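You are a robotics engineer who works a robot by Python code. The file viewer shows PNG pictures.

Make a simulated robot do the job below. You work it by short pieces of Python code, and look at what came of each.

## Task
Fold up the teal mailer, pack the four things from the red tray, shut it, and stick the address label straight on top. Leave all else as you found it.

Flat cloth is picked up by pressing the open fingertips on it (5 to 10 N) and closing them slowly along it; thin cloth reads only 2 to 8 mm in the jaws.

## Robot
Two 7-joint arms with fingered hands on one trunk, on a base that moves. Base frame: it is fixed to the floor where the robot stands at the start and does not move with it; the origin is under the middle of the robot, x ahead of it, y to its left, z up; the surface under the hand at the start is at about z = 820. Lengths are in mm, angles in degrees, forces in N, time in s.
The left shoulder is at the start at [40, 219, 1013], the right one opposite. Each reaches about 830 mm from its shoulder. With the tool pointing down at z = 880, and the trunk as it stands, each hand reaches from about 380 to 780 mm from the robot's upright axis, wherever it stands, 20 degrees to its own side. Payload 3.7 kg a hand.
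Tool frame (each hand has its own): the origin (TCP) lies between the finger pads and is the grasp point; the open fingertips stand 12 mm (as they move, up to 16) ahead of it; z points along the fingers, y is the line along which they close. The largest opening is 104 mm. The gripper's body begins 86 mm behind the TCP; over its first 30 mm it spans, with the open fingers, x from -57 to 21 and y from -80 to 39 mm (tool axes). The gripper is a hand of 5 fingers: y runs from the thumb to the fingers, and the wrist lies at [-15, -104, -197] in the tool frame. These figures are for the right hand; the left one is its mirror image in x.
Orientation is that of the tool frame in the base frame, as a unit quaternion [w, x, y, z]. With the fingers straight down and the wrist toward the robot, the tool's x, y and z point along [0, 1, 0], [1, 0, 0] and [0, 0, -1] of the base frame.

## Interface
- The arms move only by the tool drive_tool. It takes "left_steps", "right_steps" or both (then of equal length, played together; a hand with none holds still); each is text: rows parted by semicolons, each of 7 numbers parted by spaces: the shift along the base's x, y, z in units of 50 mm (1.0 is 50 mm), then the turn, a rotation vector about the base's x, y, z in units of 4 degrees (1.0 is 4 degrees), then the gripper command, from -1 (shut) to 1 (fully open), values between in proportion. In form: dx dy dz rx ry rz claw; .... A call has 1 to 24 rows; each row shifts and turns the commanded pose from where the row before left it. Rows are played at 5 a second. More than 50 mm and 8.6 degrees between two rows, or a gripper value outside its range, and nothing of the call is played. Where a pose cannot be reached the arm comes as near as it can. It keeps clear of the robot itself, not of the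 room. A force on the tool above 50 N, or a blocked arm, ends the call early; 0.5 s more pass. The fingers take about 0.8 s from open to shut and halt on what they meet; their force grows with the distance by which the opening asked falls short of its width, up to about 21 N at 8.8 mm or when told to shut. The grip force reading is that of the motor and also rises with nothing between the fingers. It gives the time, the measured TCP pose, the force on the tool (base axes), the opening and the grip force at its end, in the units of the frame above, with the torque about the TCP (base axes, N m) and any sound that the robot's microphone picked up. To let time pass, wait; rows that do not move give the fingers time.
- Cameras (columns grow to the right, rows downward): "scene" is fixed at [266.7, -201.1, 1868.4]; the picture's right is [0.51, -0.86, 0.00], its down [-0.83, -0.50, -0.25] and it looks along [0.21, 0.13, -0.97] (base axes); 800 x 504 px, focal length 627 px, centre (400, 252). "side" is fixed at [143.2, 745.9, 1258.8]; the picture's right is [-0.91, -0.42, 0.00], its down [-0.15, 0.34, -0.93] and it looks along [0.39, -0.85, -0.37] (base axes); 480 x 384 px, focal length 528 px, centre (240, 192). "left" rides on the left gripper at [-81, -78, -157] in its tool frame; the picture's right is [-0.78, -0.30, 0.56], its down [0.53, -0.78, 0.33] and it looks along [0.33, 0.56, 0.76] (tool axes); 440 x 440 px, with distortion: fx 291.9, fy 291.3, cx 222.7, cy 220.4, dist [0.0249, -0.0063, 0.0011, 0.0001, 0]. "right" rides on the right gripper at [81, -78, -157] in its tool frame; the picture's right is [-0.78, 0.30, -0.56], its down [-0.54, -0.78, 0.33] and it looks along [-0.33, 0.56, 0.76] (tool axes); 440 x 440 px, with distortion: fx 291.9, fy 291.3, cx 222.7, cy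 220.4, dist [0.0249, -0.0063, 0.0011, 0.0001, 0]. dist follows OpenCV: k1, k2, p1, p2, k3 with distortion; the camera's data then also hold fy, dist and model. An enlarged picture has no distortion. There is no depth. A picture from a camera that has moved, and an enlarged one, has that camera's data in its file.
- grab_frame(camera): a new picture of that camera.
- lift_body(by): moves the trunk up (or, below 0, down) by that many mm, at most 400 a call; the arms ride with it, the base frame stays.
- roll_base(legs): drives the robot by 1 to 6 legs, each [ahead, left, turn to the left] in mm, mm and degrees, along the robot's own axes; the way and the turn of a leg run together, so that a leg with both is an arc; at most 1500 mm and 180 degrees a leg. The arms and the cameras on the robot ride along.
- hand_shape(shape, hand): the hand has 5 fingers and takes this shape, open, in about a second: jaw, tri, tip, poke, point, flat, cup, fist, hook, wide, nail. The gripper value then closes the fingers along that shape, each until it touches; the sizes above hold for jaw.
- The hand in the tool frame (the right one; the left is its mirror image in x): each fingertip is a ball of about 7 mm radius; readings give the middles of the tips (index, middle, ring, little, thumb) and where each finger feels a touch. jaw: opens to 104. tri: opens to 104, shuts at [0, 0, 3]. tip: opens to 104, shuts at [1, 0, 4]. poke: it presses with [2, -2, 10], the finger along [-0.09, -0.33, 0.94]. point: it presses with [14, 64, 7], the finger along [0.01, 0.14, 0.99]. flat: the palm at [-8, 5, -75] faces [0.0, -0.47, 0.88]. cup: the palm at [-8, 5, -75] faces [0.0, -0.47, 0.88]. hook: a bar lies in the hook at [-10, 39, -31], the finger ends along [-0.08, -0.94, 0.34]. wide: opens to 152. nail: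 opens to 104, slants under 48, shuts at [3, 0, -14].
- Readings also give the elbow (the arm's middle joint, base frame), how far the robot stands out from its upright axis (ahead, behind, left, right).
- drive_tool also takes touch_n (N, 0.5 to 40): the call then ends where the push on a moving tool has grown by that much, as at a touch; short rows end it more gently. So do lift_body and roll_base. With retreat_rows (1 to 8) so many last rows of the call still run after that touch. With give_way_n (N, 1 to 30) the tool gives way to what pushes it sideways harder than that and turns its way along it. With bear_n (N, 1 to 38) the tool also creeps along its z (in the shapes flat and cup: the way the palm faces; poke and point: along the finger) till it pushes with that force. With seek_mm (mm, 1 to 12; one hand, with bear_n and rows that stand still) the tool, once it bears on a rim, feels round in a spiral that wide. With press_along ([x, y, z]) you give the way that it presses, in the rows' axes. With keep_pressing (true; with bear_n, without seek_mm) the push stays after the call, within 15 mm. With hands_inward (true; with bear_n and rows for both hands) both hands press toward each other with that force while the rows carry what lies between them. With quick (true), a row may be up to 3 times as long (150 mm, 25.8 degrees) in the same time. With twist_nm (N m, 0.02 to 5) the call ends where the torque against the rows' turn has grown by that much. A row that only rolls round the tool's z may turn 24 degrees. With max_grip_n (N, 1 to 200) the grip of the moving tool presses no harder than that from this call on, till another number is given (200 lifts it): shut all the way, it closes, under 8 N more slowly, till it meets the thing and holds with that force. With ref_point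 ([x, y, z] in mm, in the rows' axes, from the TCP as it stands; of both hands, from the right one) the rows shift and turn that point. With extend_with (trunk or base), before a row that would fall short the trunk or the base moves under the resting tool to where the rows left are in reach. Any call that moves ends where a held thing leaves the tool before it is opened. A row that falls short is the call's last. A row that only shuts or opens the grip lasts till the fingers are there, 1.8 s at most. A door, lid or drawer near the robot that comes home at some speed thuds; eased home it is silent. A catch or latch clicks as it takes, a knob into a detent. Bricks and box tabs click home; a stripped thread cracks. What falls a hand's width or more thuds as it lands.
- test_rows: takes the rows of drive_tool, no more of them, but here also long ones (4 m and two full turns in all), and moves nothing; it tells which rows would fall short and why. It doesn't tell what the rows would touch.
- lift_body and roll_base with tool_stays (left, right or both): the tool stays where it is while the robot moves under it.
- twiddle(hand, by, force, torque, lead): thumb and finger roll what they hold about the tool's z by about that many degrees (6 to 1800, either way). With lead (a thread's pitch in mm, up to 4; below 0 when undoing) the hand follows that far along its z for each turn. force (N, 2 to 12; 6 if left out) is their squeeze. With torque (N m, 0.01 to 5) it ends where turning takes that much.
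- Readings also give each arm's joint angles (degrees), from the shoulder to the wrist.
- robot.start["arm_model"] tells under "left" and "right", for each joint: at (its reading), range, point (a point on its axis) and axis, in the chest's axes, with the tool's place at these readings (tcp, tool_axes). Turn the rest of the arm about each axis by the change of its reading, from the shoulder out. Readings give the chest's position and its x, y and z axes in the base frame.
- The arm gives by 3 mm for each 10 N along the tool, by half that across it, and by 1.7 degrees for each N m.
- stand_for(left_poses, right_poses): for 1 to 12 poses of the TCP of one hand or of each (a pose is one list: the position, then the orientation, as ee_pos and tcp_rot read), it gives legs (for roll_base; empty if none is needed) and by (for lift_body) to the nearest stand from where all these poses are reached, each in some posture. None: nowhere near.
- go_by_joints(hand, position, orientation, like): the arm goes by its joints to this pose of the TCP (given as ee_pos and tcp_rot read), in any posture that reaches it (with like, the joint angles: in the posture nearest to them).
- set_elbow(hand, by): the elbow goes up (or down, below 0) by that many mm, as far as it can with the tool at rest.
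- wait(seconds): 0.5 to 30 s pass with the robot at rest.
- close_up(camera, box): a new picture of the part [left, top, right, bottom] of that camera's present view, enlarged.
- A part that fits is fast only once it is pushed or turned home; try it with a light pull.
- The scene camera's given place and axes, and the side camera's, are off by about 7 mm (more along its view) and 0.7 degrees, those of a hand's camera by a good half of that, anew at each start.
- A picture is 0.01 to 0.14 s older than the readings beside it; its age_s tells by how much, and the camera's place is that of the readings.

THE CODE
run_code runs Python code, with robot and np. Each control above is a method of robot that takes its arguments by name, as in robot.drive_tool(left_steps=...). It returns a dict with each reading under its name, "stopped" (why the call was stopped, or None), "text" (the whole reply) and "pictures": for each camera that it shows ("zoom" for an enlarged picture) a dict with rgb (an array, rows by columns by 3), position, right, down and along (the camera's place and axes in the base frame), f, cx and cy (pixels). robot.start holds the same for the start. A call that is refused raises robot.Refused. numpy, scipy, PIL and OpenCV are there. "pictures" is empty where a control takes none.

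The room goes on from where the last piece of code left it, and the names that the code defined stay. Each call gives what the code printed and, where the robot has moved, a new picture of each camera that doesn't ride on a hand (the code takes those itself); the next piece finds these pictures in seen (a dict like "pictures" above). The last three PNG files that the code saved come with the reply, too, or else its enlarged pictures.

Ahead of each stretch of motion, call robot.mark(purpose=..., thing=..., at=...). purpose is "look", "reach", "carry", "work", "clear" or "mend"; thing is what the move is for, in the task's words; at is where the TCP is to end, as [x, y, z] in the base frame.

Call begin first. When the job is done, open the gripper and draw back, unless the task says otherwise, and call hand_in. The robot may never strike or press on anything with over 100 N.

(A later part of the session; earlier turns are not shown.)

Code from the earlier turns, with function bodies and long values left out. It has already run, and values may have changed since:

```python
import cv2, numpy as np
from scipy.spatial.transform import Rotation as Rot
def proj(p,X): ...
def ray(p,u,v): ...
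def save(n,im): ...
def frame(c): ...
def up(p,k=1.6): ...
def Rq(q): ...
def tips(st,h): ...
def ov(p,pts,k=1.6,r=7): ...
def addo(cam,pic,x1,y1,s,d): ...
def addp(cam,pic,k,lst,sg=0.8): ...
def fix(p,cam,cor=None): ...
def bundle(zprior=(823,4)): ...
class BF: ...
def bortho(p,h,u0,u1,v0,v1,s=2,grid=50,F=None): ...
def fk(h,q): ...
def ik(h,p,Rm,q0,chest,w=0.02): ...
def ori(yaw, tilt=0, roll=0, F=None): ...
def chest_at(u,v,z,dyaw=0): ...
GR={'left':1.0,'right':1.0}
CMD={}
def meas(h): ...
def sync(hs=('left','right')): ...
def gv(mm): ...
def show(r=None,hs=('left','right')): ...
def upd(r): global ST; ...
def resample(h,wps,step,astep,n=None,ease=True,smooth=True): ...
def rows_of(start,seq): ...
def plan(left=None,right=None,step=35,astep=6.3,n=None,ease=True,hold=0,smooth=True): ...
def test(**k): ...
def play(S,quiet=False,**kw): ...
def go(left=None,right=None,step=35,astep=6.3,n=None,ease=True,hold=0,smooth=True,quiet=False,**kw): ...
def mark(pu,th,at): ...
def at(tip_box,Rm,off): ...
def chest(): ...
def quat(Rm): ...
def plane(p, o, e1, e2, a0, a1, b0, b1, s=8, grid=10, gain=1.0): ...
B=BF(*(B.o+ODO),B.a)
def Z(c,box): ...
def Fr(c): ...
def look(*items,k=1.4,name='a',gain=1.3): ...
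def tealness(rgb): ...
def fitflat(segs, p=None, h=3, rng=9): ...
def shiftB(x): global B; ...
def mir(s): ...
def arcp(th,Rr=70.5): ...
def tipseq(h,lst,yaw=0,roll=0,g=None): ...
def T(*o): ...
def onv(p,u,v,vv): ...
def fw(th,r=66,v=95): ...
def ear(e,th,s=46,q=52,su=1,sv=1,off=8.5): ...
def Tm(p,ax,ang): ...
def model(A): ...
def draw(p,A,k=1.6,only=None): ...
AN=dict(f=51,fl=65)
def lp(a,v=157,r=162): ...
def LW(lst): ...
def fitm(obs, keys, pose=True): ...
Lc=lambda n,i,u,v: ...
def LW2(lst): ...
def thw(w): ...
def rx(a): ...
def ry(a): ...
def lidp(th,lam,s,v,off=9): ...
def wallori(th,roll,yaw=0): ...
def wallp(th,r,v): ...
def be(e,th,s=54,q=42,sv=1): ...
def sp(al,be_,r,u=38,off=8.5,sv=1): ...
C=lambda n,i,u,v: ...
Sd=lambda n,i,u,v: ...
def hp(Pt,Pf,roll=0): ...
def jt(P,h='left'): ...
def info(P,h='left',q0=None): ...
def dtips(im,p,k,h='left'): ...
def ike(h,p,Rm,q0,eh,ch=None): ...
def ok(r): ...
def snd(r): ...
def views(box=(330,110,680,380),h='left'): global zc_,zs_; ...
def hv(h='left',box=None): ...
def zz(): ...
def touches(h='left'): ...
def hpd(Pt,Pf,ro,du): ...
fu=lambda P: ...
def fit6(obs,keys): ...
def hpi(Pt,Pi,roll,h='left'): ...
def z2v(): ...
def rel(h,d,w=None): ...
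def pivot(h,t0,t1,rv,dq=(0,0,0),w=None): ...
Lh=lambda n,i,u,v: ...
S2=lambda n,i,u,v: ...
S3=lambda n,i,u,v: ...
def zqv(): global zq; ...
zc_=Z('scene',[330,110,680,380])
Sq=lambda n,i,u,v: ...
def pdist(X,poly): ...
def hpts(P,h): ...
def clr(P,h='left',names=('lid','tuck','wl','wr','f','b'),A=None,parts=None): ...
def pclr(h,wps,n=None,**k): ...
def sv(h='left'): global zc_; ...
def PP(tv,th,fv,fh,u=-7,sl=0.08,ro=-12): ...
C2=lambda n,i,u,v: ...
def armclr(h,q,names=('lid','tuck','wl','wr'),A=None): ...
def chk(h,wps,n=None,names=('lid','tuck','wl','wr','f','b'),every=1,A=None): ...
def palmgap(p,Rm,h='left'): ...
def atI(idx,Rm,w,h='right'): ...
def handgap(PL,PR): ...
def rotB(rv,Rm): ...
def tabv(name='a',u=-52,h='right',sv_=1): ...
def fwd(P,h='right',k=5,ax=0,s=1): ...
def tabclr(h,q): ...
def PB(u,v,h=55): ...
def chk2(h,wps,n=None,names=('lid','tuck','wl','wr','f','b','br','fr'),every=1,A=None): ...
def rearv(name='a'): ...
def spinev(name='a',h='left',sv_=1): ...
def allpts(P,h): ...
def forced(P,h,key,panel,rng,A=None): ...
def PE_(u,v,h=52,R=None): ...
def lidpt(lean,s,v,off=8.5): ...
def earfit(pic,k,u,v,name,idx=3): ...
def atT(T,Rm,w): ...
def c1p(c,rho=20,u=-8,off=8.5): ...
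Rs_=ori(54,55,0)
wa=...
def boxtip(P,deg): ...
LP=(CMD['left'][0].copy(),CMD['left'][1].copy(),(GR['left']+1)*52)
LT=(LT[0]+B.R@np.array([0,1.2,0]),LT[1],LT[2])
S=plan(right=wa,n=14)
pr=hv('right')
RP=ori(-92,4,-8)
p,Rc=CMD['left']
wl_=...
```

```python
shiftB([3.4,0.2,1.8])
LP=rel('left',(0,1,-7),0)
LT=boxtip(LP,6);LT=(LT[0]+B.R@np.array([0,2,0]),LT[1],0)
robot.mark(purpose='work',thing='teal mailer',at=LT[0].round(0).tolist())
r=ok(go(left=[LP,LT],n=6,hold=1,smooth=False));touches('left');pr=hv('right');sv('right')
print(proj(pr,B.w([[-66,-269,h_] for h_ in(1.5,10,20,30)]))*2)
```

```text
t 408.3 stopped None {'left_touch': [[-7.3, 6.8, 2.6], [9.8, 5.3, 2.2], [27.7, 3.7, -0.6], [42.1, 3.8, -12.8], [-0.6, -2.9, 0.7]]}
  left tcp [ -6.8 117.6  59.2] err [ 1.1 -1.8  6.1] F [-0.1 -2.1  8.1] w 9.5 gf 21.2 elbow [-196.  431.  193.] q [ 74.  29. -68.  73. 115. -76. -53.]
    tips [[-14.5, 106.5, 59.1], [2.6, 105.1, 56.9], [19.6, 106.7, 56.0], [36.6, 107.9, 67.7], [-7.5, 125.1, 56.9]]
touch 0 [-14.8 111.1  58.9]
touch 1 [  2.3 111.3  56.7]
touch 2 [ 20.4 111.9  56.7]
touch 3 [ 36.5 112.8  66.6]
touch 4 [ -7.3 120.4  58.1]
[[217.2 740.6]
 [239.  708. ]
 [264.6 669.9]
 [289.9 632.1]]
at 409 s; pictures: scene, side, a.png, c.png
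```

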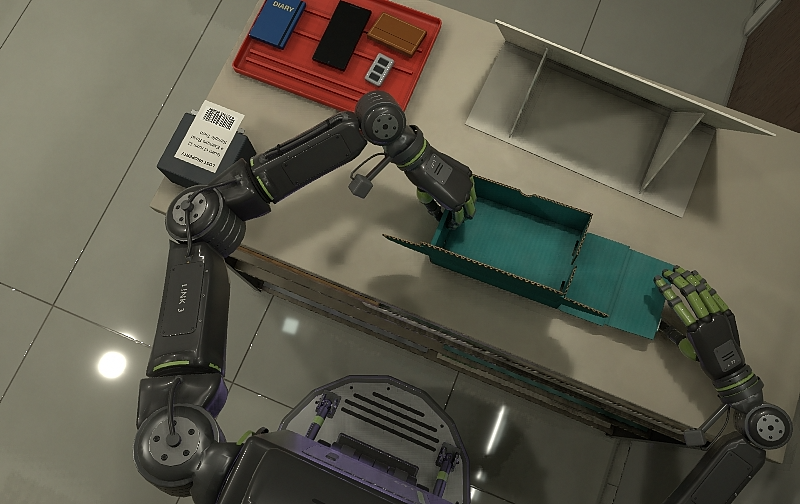

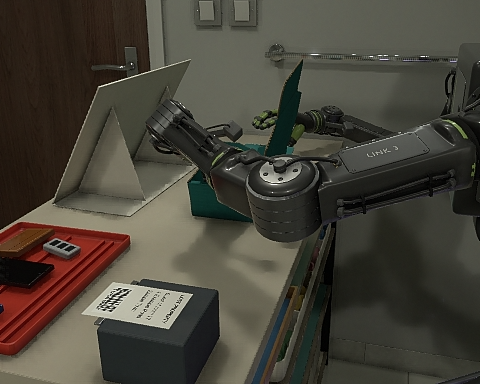

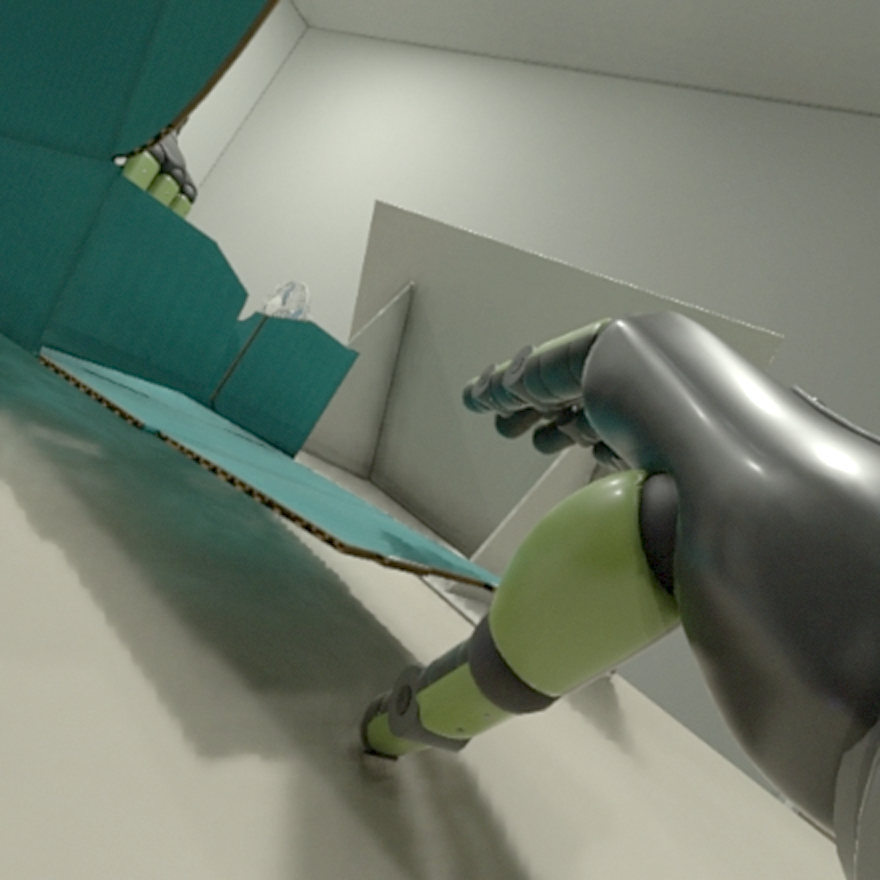

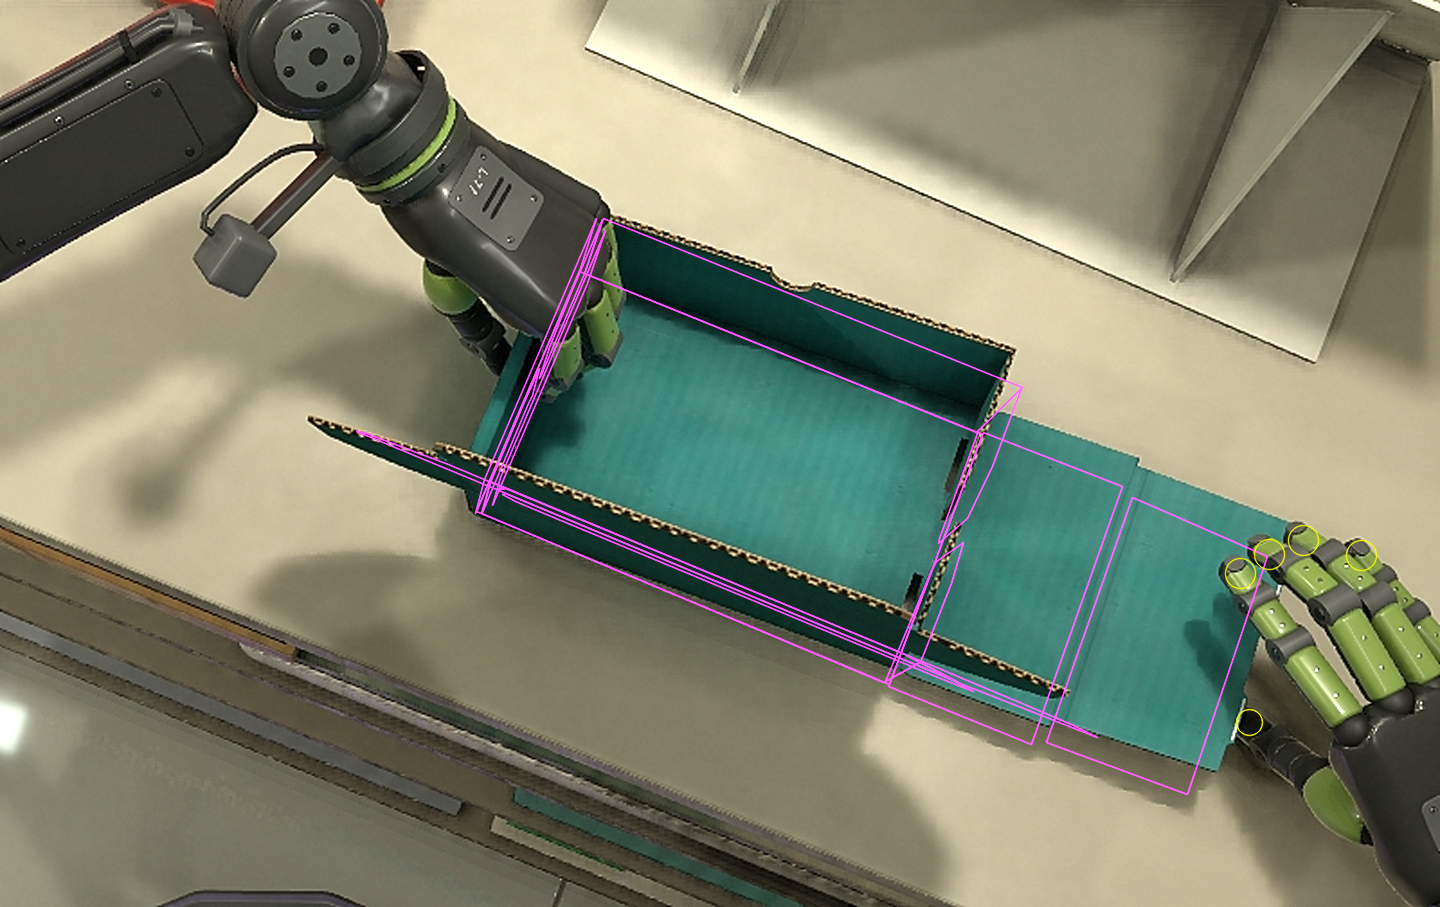

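```python
def tri2(*obs):
    A_=np.zeros((3,3));b_=np.zeros(3)
    for p_,k,u,v in obs:
        d=np.ravel(ray(p_,u/k,v/k));d=d/np.linalg.norm(d);M=np.eye(3)-np.outer(d,d);A_+=M;b_+=M@p_['position']
    return np.linalg.solve(A_,b_)
print(B.l(tri2((zc_,1.8,1215,770),(pr,2,347,550))),B.l(tri2((zc_,1.8,1013,351),(pr,2,357,352))))
```

```text
[ -59.6 -264.3   50.2] [ 78.5 -95.4 104.4]
at 409 s; pictures: none, as the robot has not moved
```

```python
shiftB([1.9,0.1,1.0])
wb=[atT((-12,-258,13),Rs_,104),atT(sp(13,0,63,-10,8.5,-1),Rs_,104),atT(sp(24,0,60,-8,8.5,-1),ori(58,55,0),104),atT(sp(40,0,50,-8,8.5,-1),ori(68,54,0),104),atT(sp(60,0,36,-8,8.5,-1),ori(78,52,0),104)]
robot.mark(purpose='work',thing='right side wall of the teal mailer',at=wb[-1][0].round(0).tolist())
S=plan(right=wb,n=14);LD=(LP[0]+B.R@np.array([0,-0.5,-2]),LP[1],0)
S['left']=[(LT[0],LT[1],-1)]*3+plan(left=[LD],n=5,hold=6)['left']
r=ok(play(S));touches('right');touches('left');AN['or']=60;AN['sr']=0;AN['ir']=0;pr=hv('right');sv('right')
```

```text
t 412.2 stopped None {'left_touch': [[-7.0, 6.1, 2.7], [10.6, 5.9, 2.8], [25.5, 4.5, -0.5], [42.1, 2.9, -13.2], [0.0, -4.7, 2.8]], 'right_touch': [None, None, None, None, [2.3, -50.2, 5.2]]}
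  right tcp [  -0.4 -145.   147.9] err [0.5 1.7 0.2] F [ 0.2 -0.9 -0.6] w 93.9 gf 0.0 elbow [-303. -331.   77.] q [ 38.  37.  -5.  78. 121. -83. -64.]
    tips [[1.9, -106.3, 192.9], [18.7, -108.9, 192.7], [34.3, -114.3, 195.2], [45.9, -135.1, 203.6], [-6.4, -176.5, 102.1]]
  left tcp [ -7.2 110.   59. ] err [ 0.6 -1.5  8. ] F [-1.1  0.2 10.3] w 9.1 gf 20.4 elbow [-180.  412.  204.] q [ 77.  26. -71.  72. 111. -77. -49.]
    tips [[-15.1, 99.1, 57.8], [1.0, 98.8, 55.4], [18.8, 99.0, 56.3], [34.7, 98.3, 65.4], [-7.8, 117.6, 57.4]]
touch 4 [  -8.  -170.9  105.2]
touch 0 [-15.  104.3  57.8]
touch 1 [  2.4 103.   55.2]
touch 2 [ 17.7 103.4  56.3]
touch 3 [ 36.  104.5  66.4]
touch 4 [ -7.3 114.5  55.9]
at 413 s; pictures: scene, side, a.png, c.png
```

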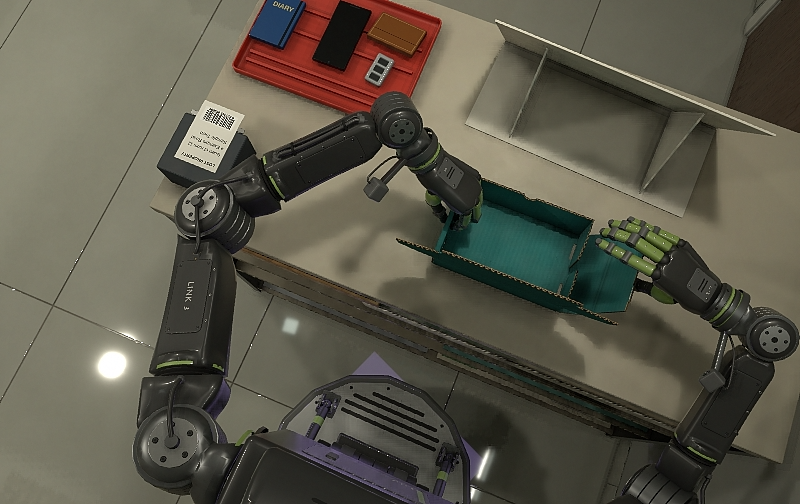

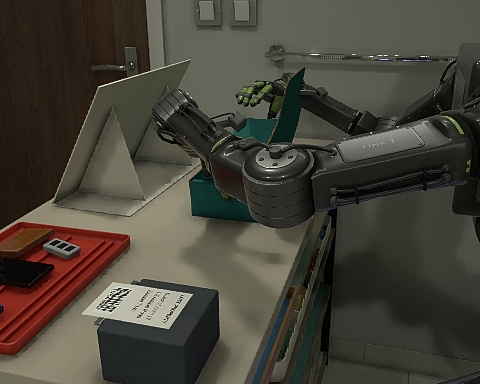

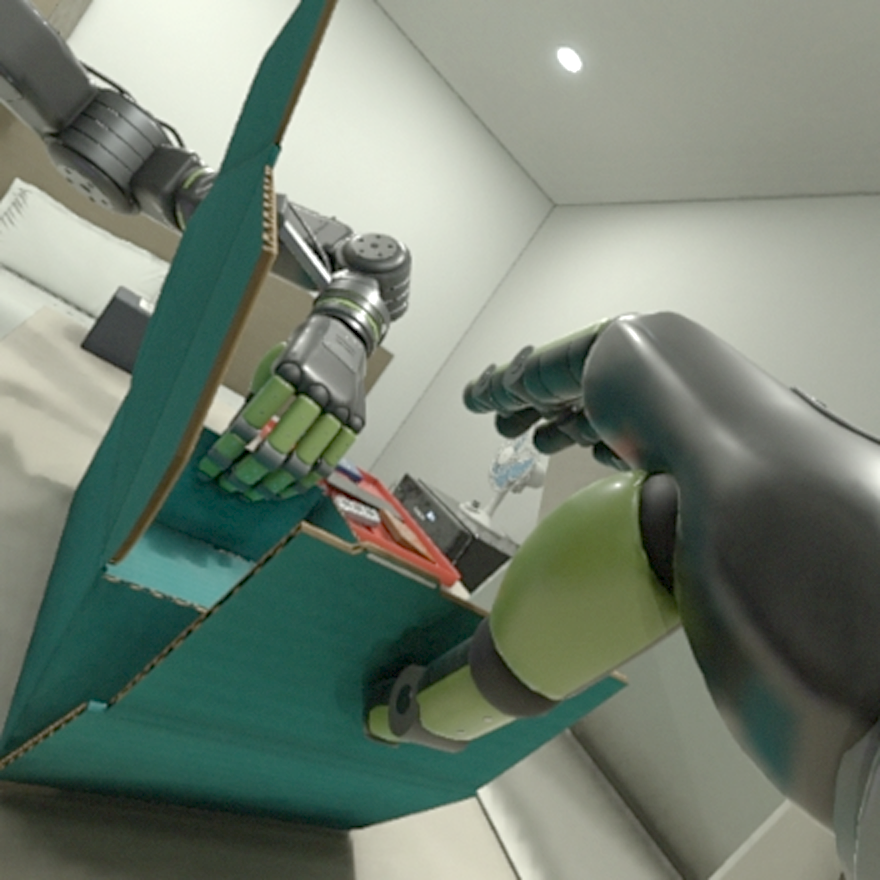

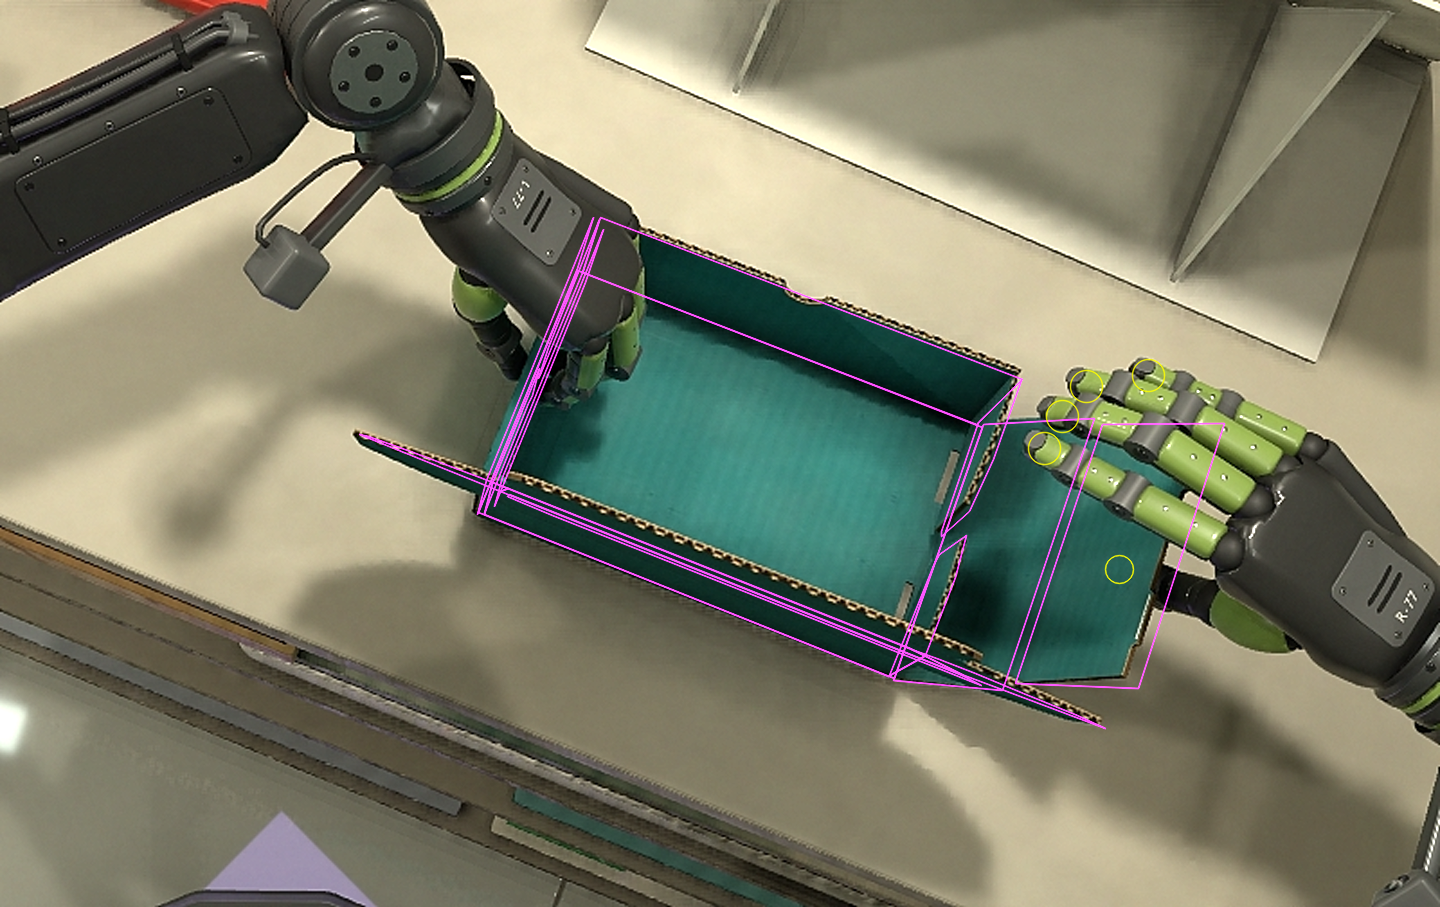

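```python
shiftB([1.5,0,0.3])
def atT(T,Rm,w): return (B.w(T)-Rm@np.array([0,-min(w/2+7,55),2.6]),Rm,w)
wb=[atT(sp(76,0,22,-8,8.5,-1),ori(84,49,0),104),atT(sp(88,0,14,-8,8.5,-1),ori(88,46,0),104),atT(c1p(15),ori(90,45,2),104),atT(c1p(35),ori(90,44,3),104)]
robot.mark(purpose='work',thing='right side wall of the teal mailer',at=wb[-1][0].round(0).tolist())
r=ok(go(right=wb,n=8,hold=1));touches('right');show(r,['left']);AN['or']=90;AN['sr']=30;AN['ir']=5;pr=hv('right');sv('right')
```

```text
t 415.3 stopped None {'left_touch': [[-8.1, 6.2, 3.0], [9.6, 4.5, 1.9], [26.7, 2.5, -1.2], None, [-0.7, -3.7, 2.6]], 'right_touch': [None, None, None, None, [1.1, -55.6, 6.1]]}
  right tcp [ -6.2 -72.3 138. ] err [-0.3 -0.8 -0.3] F [-0.6 -5.6  1.3] w 96.1 gf 0.0 elbow [-260. -301.   96.] q [ 48.  31. -18.  74. 117. -89. -61.]
    tips [[-9.8, -27.8, 177.2], [7.2, -26.9, 175.9], [23.7, -28.5, 177.6], [40.0, -45.0, 187.7], [-9.3, -113.4, 98.4]]
touch 4 [  -9.5 -108.4   95.4]
t 415.3 stopped None {'left_touch': [[-8.1, 6.2, 3.0], [9.6, 4.5, 1.9], [26.7, 2.5, -1.2], None, [-0.7, -3.7, 2.6]], 'right_touch': [None, None, None, None, [1.1, -55.6, 6.1]]}
  left tcp [ -8.1 109.7  58.8] err [ 0.7 -1.8  7.8] F [ 0.4  1.2 10.3] w 9.4 gf 20.9 elbow [-178.  419.  205.] q [ 77.  26. -71.  73. 111. -77. -49.]
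    tips [[-16.0, 100.1, 57.9], [0.1, 98.5, 55.2], [18.0, 98.6, 55.9], [34.7, 96.9, 66.5], [-8.6, 119.6, 57.8]]
at 416 s; pictures: scene, side, a.png, c.png
```

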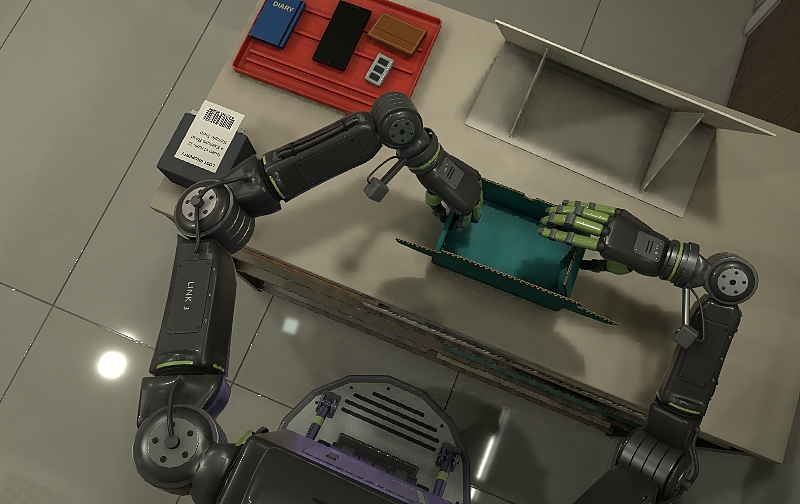

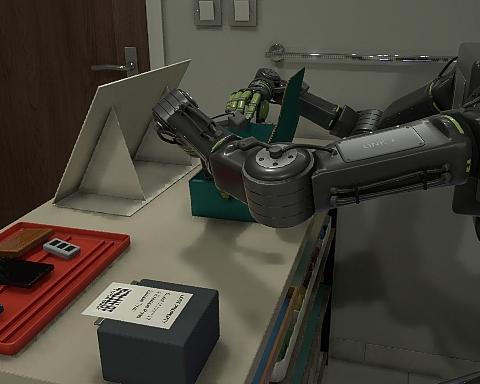

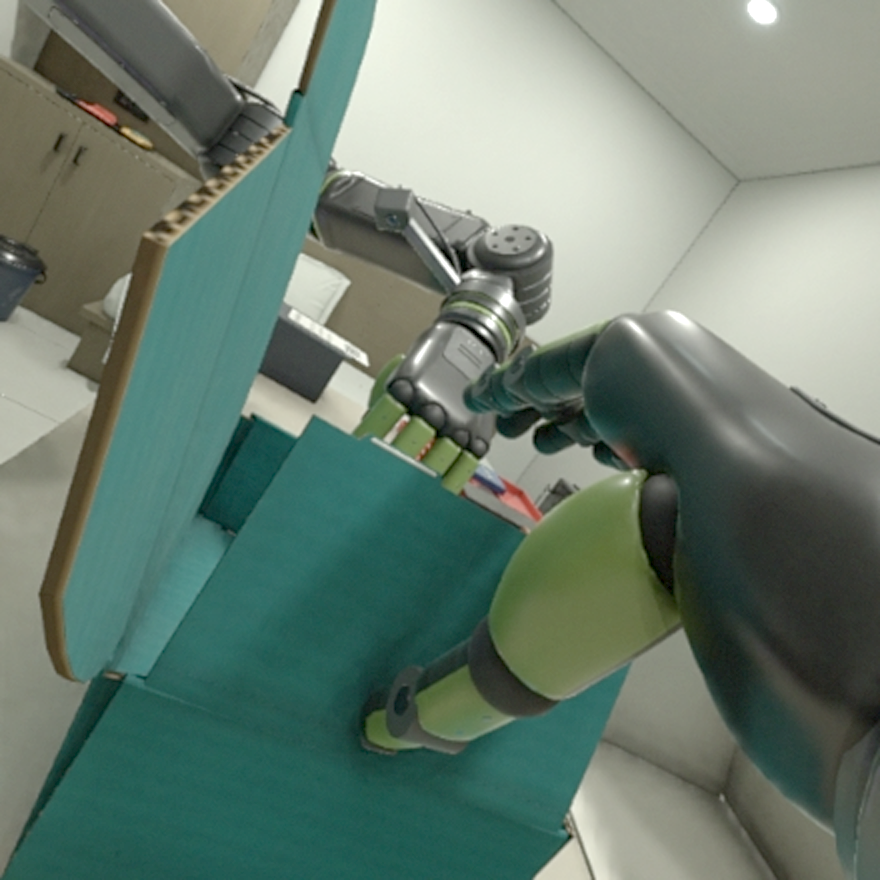

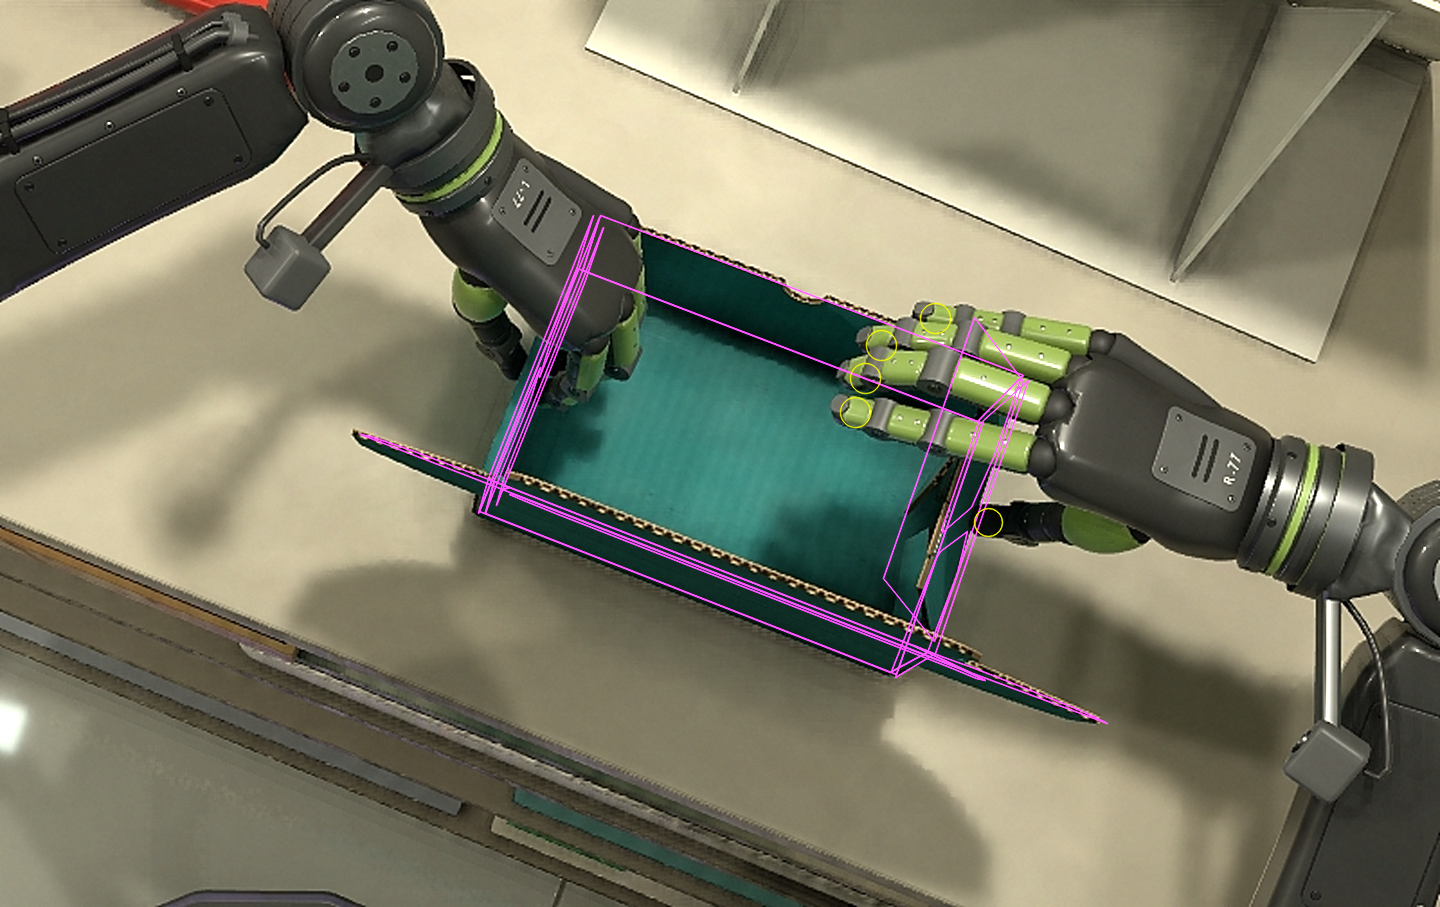

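```python
zf=Z('scene',[530,215,610,315]);save('a',np.clip(255*(draw(zf,AN,1.8,only=['or','ir','f','b'])/255.)**.5*1.4,0,255))
zr=Z('right',[20,295,110,385]);save('b',np.clip(255*(draw(zr,AN,2.3,only=['or','ir','b'])/255.)**.6*1.3,0,255))
zr2=Z('right',[240,370,310,440]);save('c',np.clip(255*(draw(zr2,AN,2,only=['or','ir','f'])/255.)**.6*1.3,0,255))
```

```text
at 420 s; pictures: a.png, b.png, c.png
```

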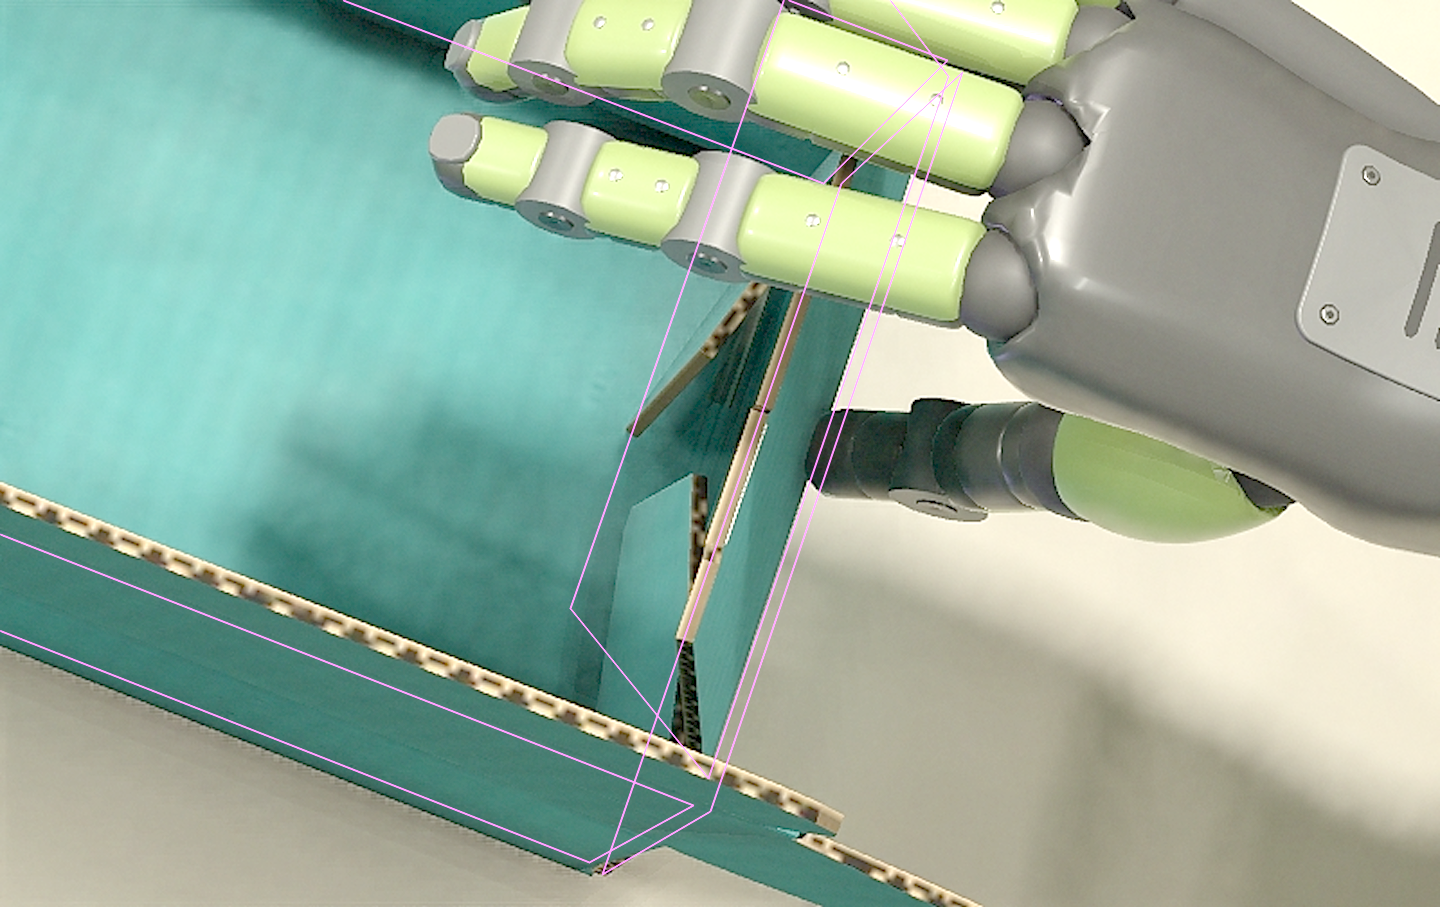

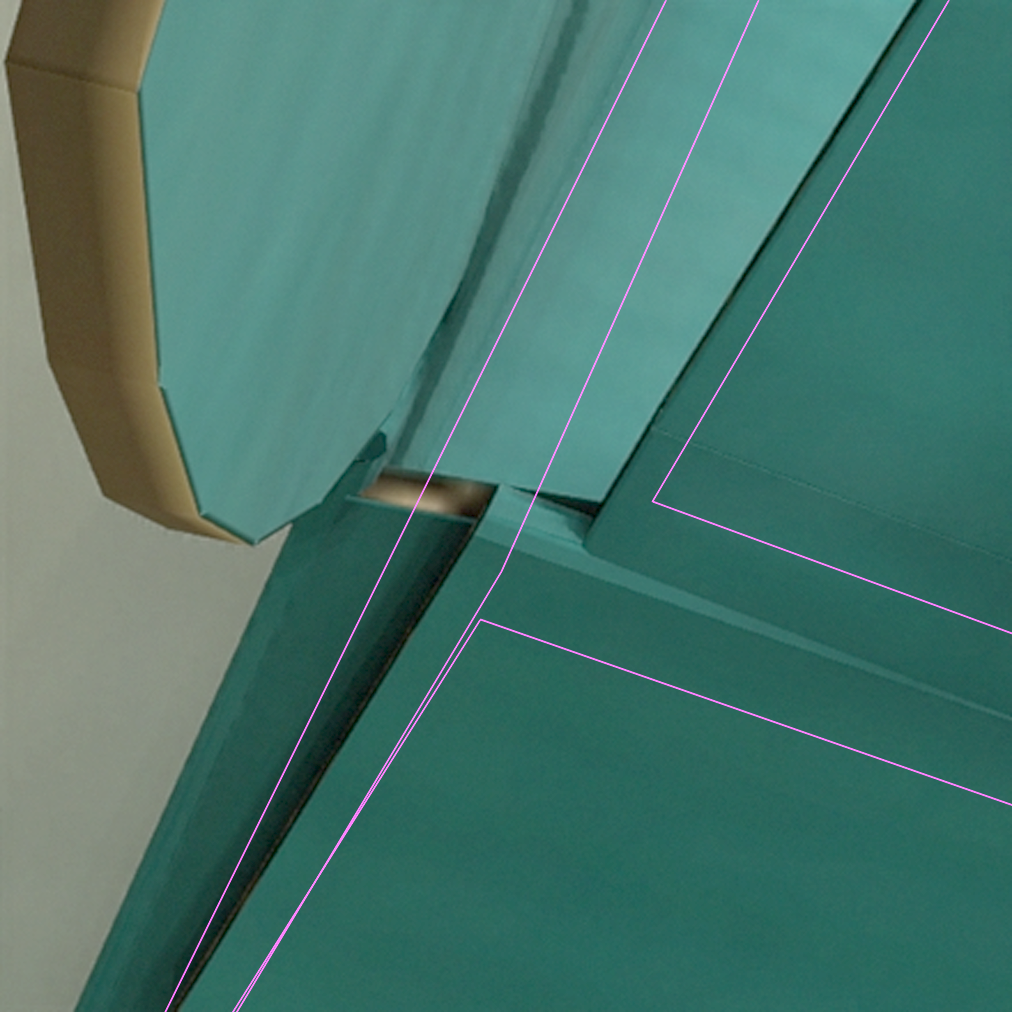

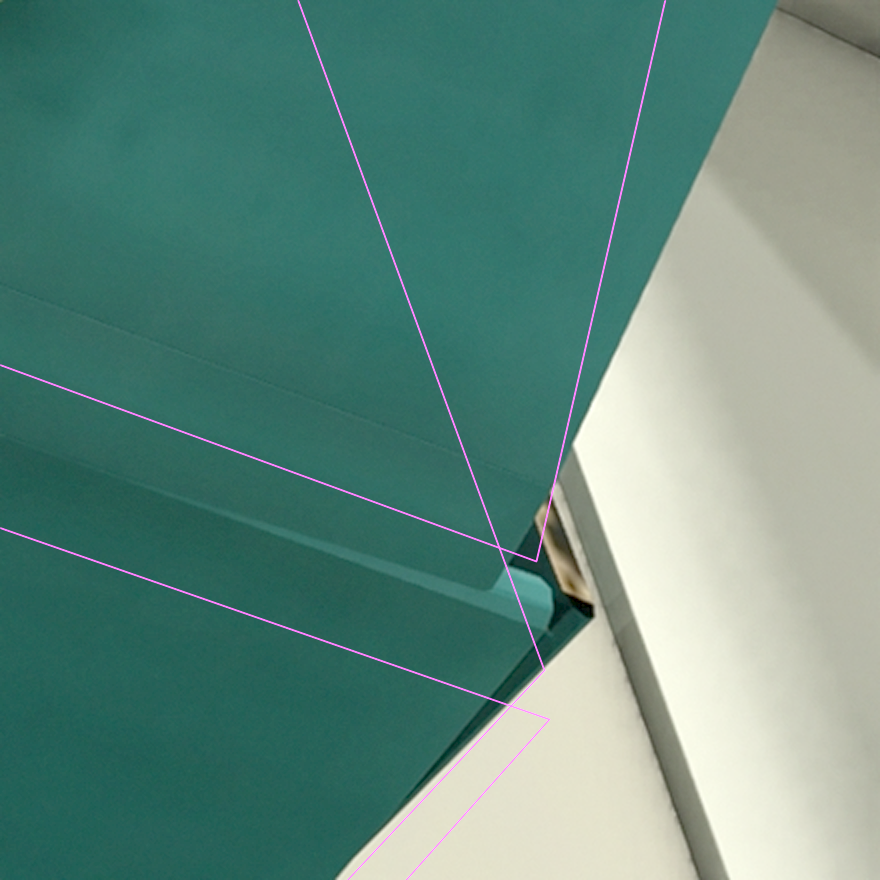

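```python
def c1q(c,dv=2,dh=0,rho=19): x=c1p(c,rho);return (x[0],x[1]+dv,x[2]+dh)
wc=[atT(c1q(60,3,-2),ori(90,42,3),104),atT(c1q(85,2,-5),ori(90,38,4),104),atT(c1q(100,1,-7),ori(90,35,5),104)]
print([jt(P,'right')[4].round(0) for P in wc])
r=ok(go(right=wc,n=8,hold=2));touches('right');show(r,['left']);AN['sr']=90;AN['ir']=10;pr=hv('right');sv('right')
zr=Z('right',[0,280,130,410]);save('b',np.clip(255*(up(zr,2.3)/255.)**.6*1.3,0,255))
```

```text
[array([  -8., -102.,   89.]), array([ -8., -97.,  80.]), array([ -8., -96.,  73.])]
t 424.5 stopped None {'left_mean force': [1.03, 0.2, 9.24], 'left_touch': [[-4.8, 6.0, 3.0], [10.1, 4.8, 2.8], [25.6, 3.7, -1.2], None, [-0.2, -3.9, 1.9]], 'right_mean force': [0.18, -8.52, 22.55], 'right_touch': [None, None, None, None, [-3.3, -62.9, 7.8]]}
  right tcp [ -4.3 -53.  121. ] err [ 0.7 -3.9 12.4] F [-1.6 -9.2 22.1] w 95.4 gf 0.0 elbow [-247. -294.  110.] q [ 52.  30. -24.  76. 110. -89. -56.]
    tips [[-7.3, -2.2, 151.7], [9.7, -1.5, 149.8], [26.2, -2.7, 151.4], [42.8, -17.2, 163.9], [-7.0, -100.2, 89.4]]
touch 4 [  -4.5 -101.4   79.9]
t 424.5 stopped None {'left_mean force': [1.03, 0.2, 9.24], 'left_touch': [[-4.8, 6.0, 3.0], [10.1, 4.8, 2.8], [25.6, 3.7, -1.2], None, [-0.2, -3.9, 1.9]], 'right_mean force': [0.18, -8.52, 22.55], 'right_touch': [None, None, None, None, [-3.3, -62.9, 7.8]]}
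  left tcp [ -9.6 111.7  57.8] err [-0.8  0.2  6.8] F [0.1 0.1 8.7] w 9.5 gf 21.4 elbow [-179.  417.  203.] q [ 77.  26. -71.  72. 111. -77. -49.]
    tips [[-16.3, 102.0, 56.5], [-1.4, 100.6, 54.2], [16.6, 100.8, 54.9], [33.2, 98.9, 65.6], [-8.9, 120.3, 56.7]]
at 427 s; pictures: scene, side, a.png, c.png, b.png
```

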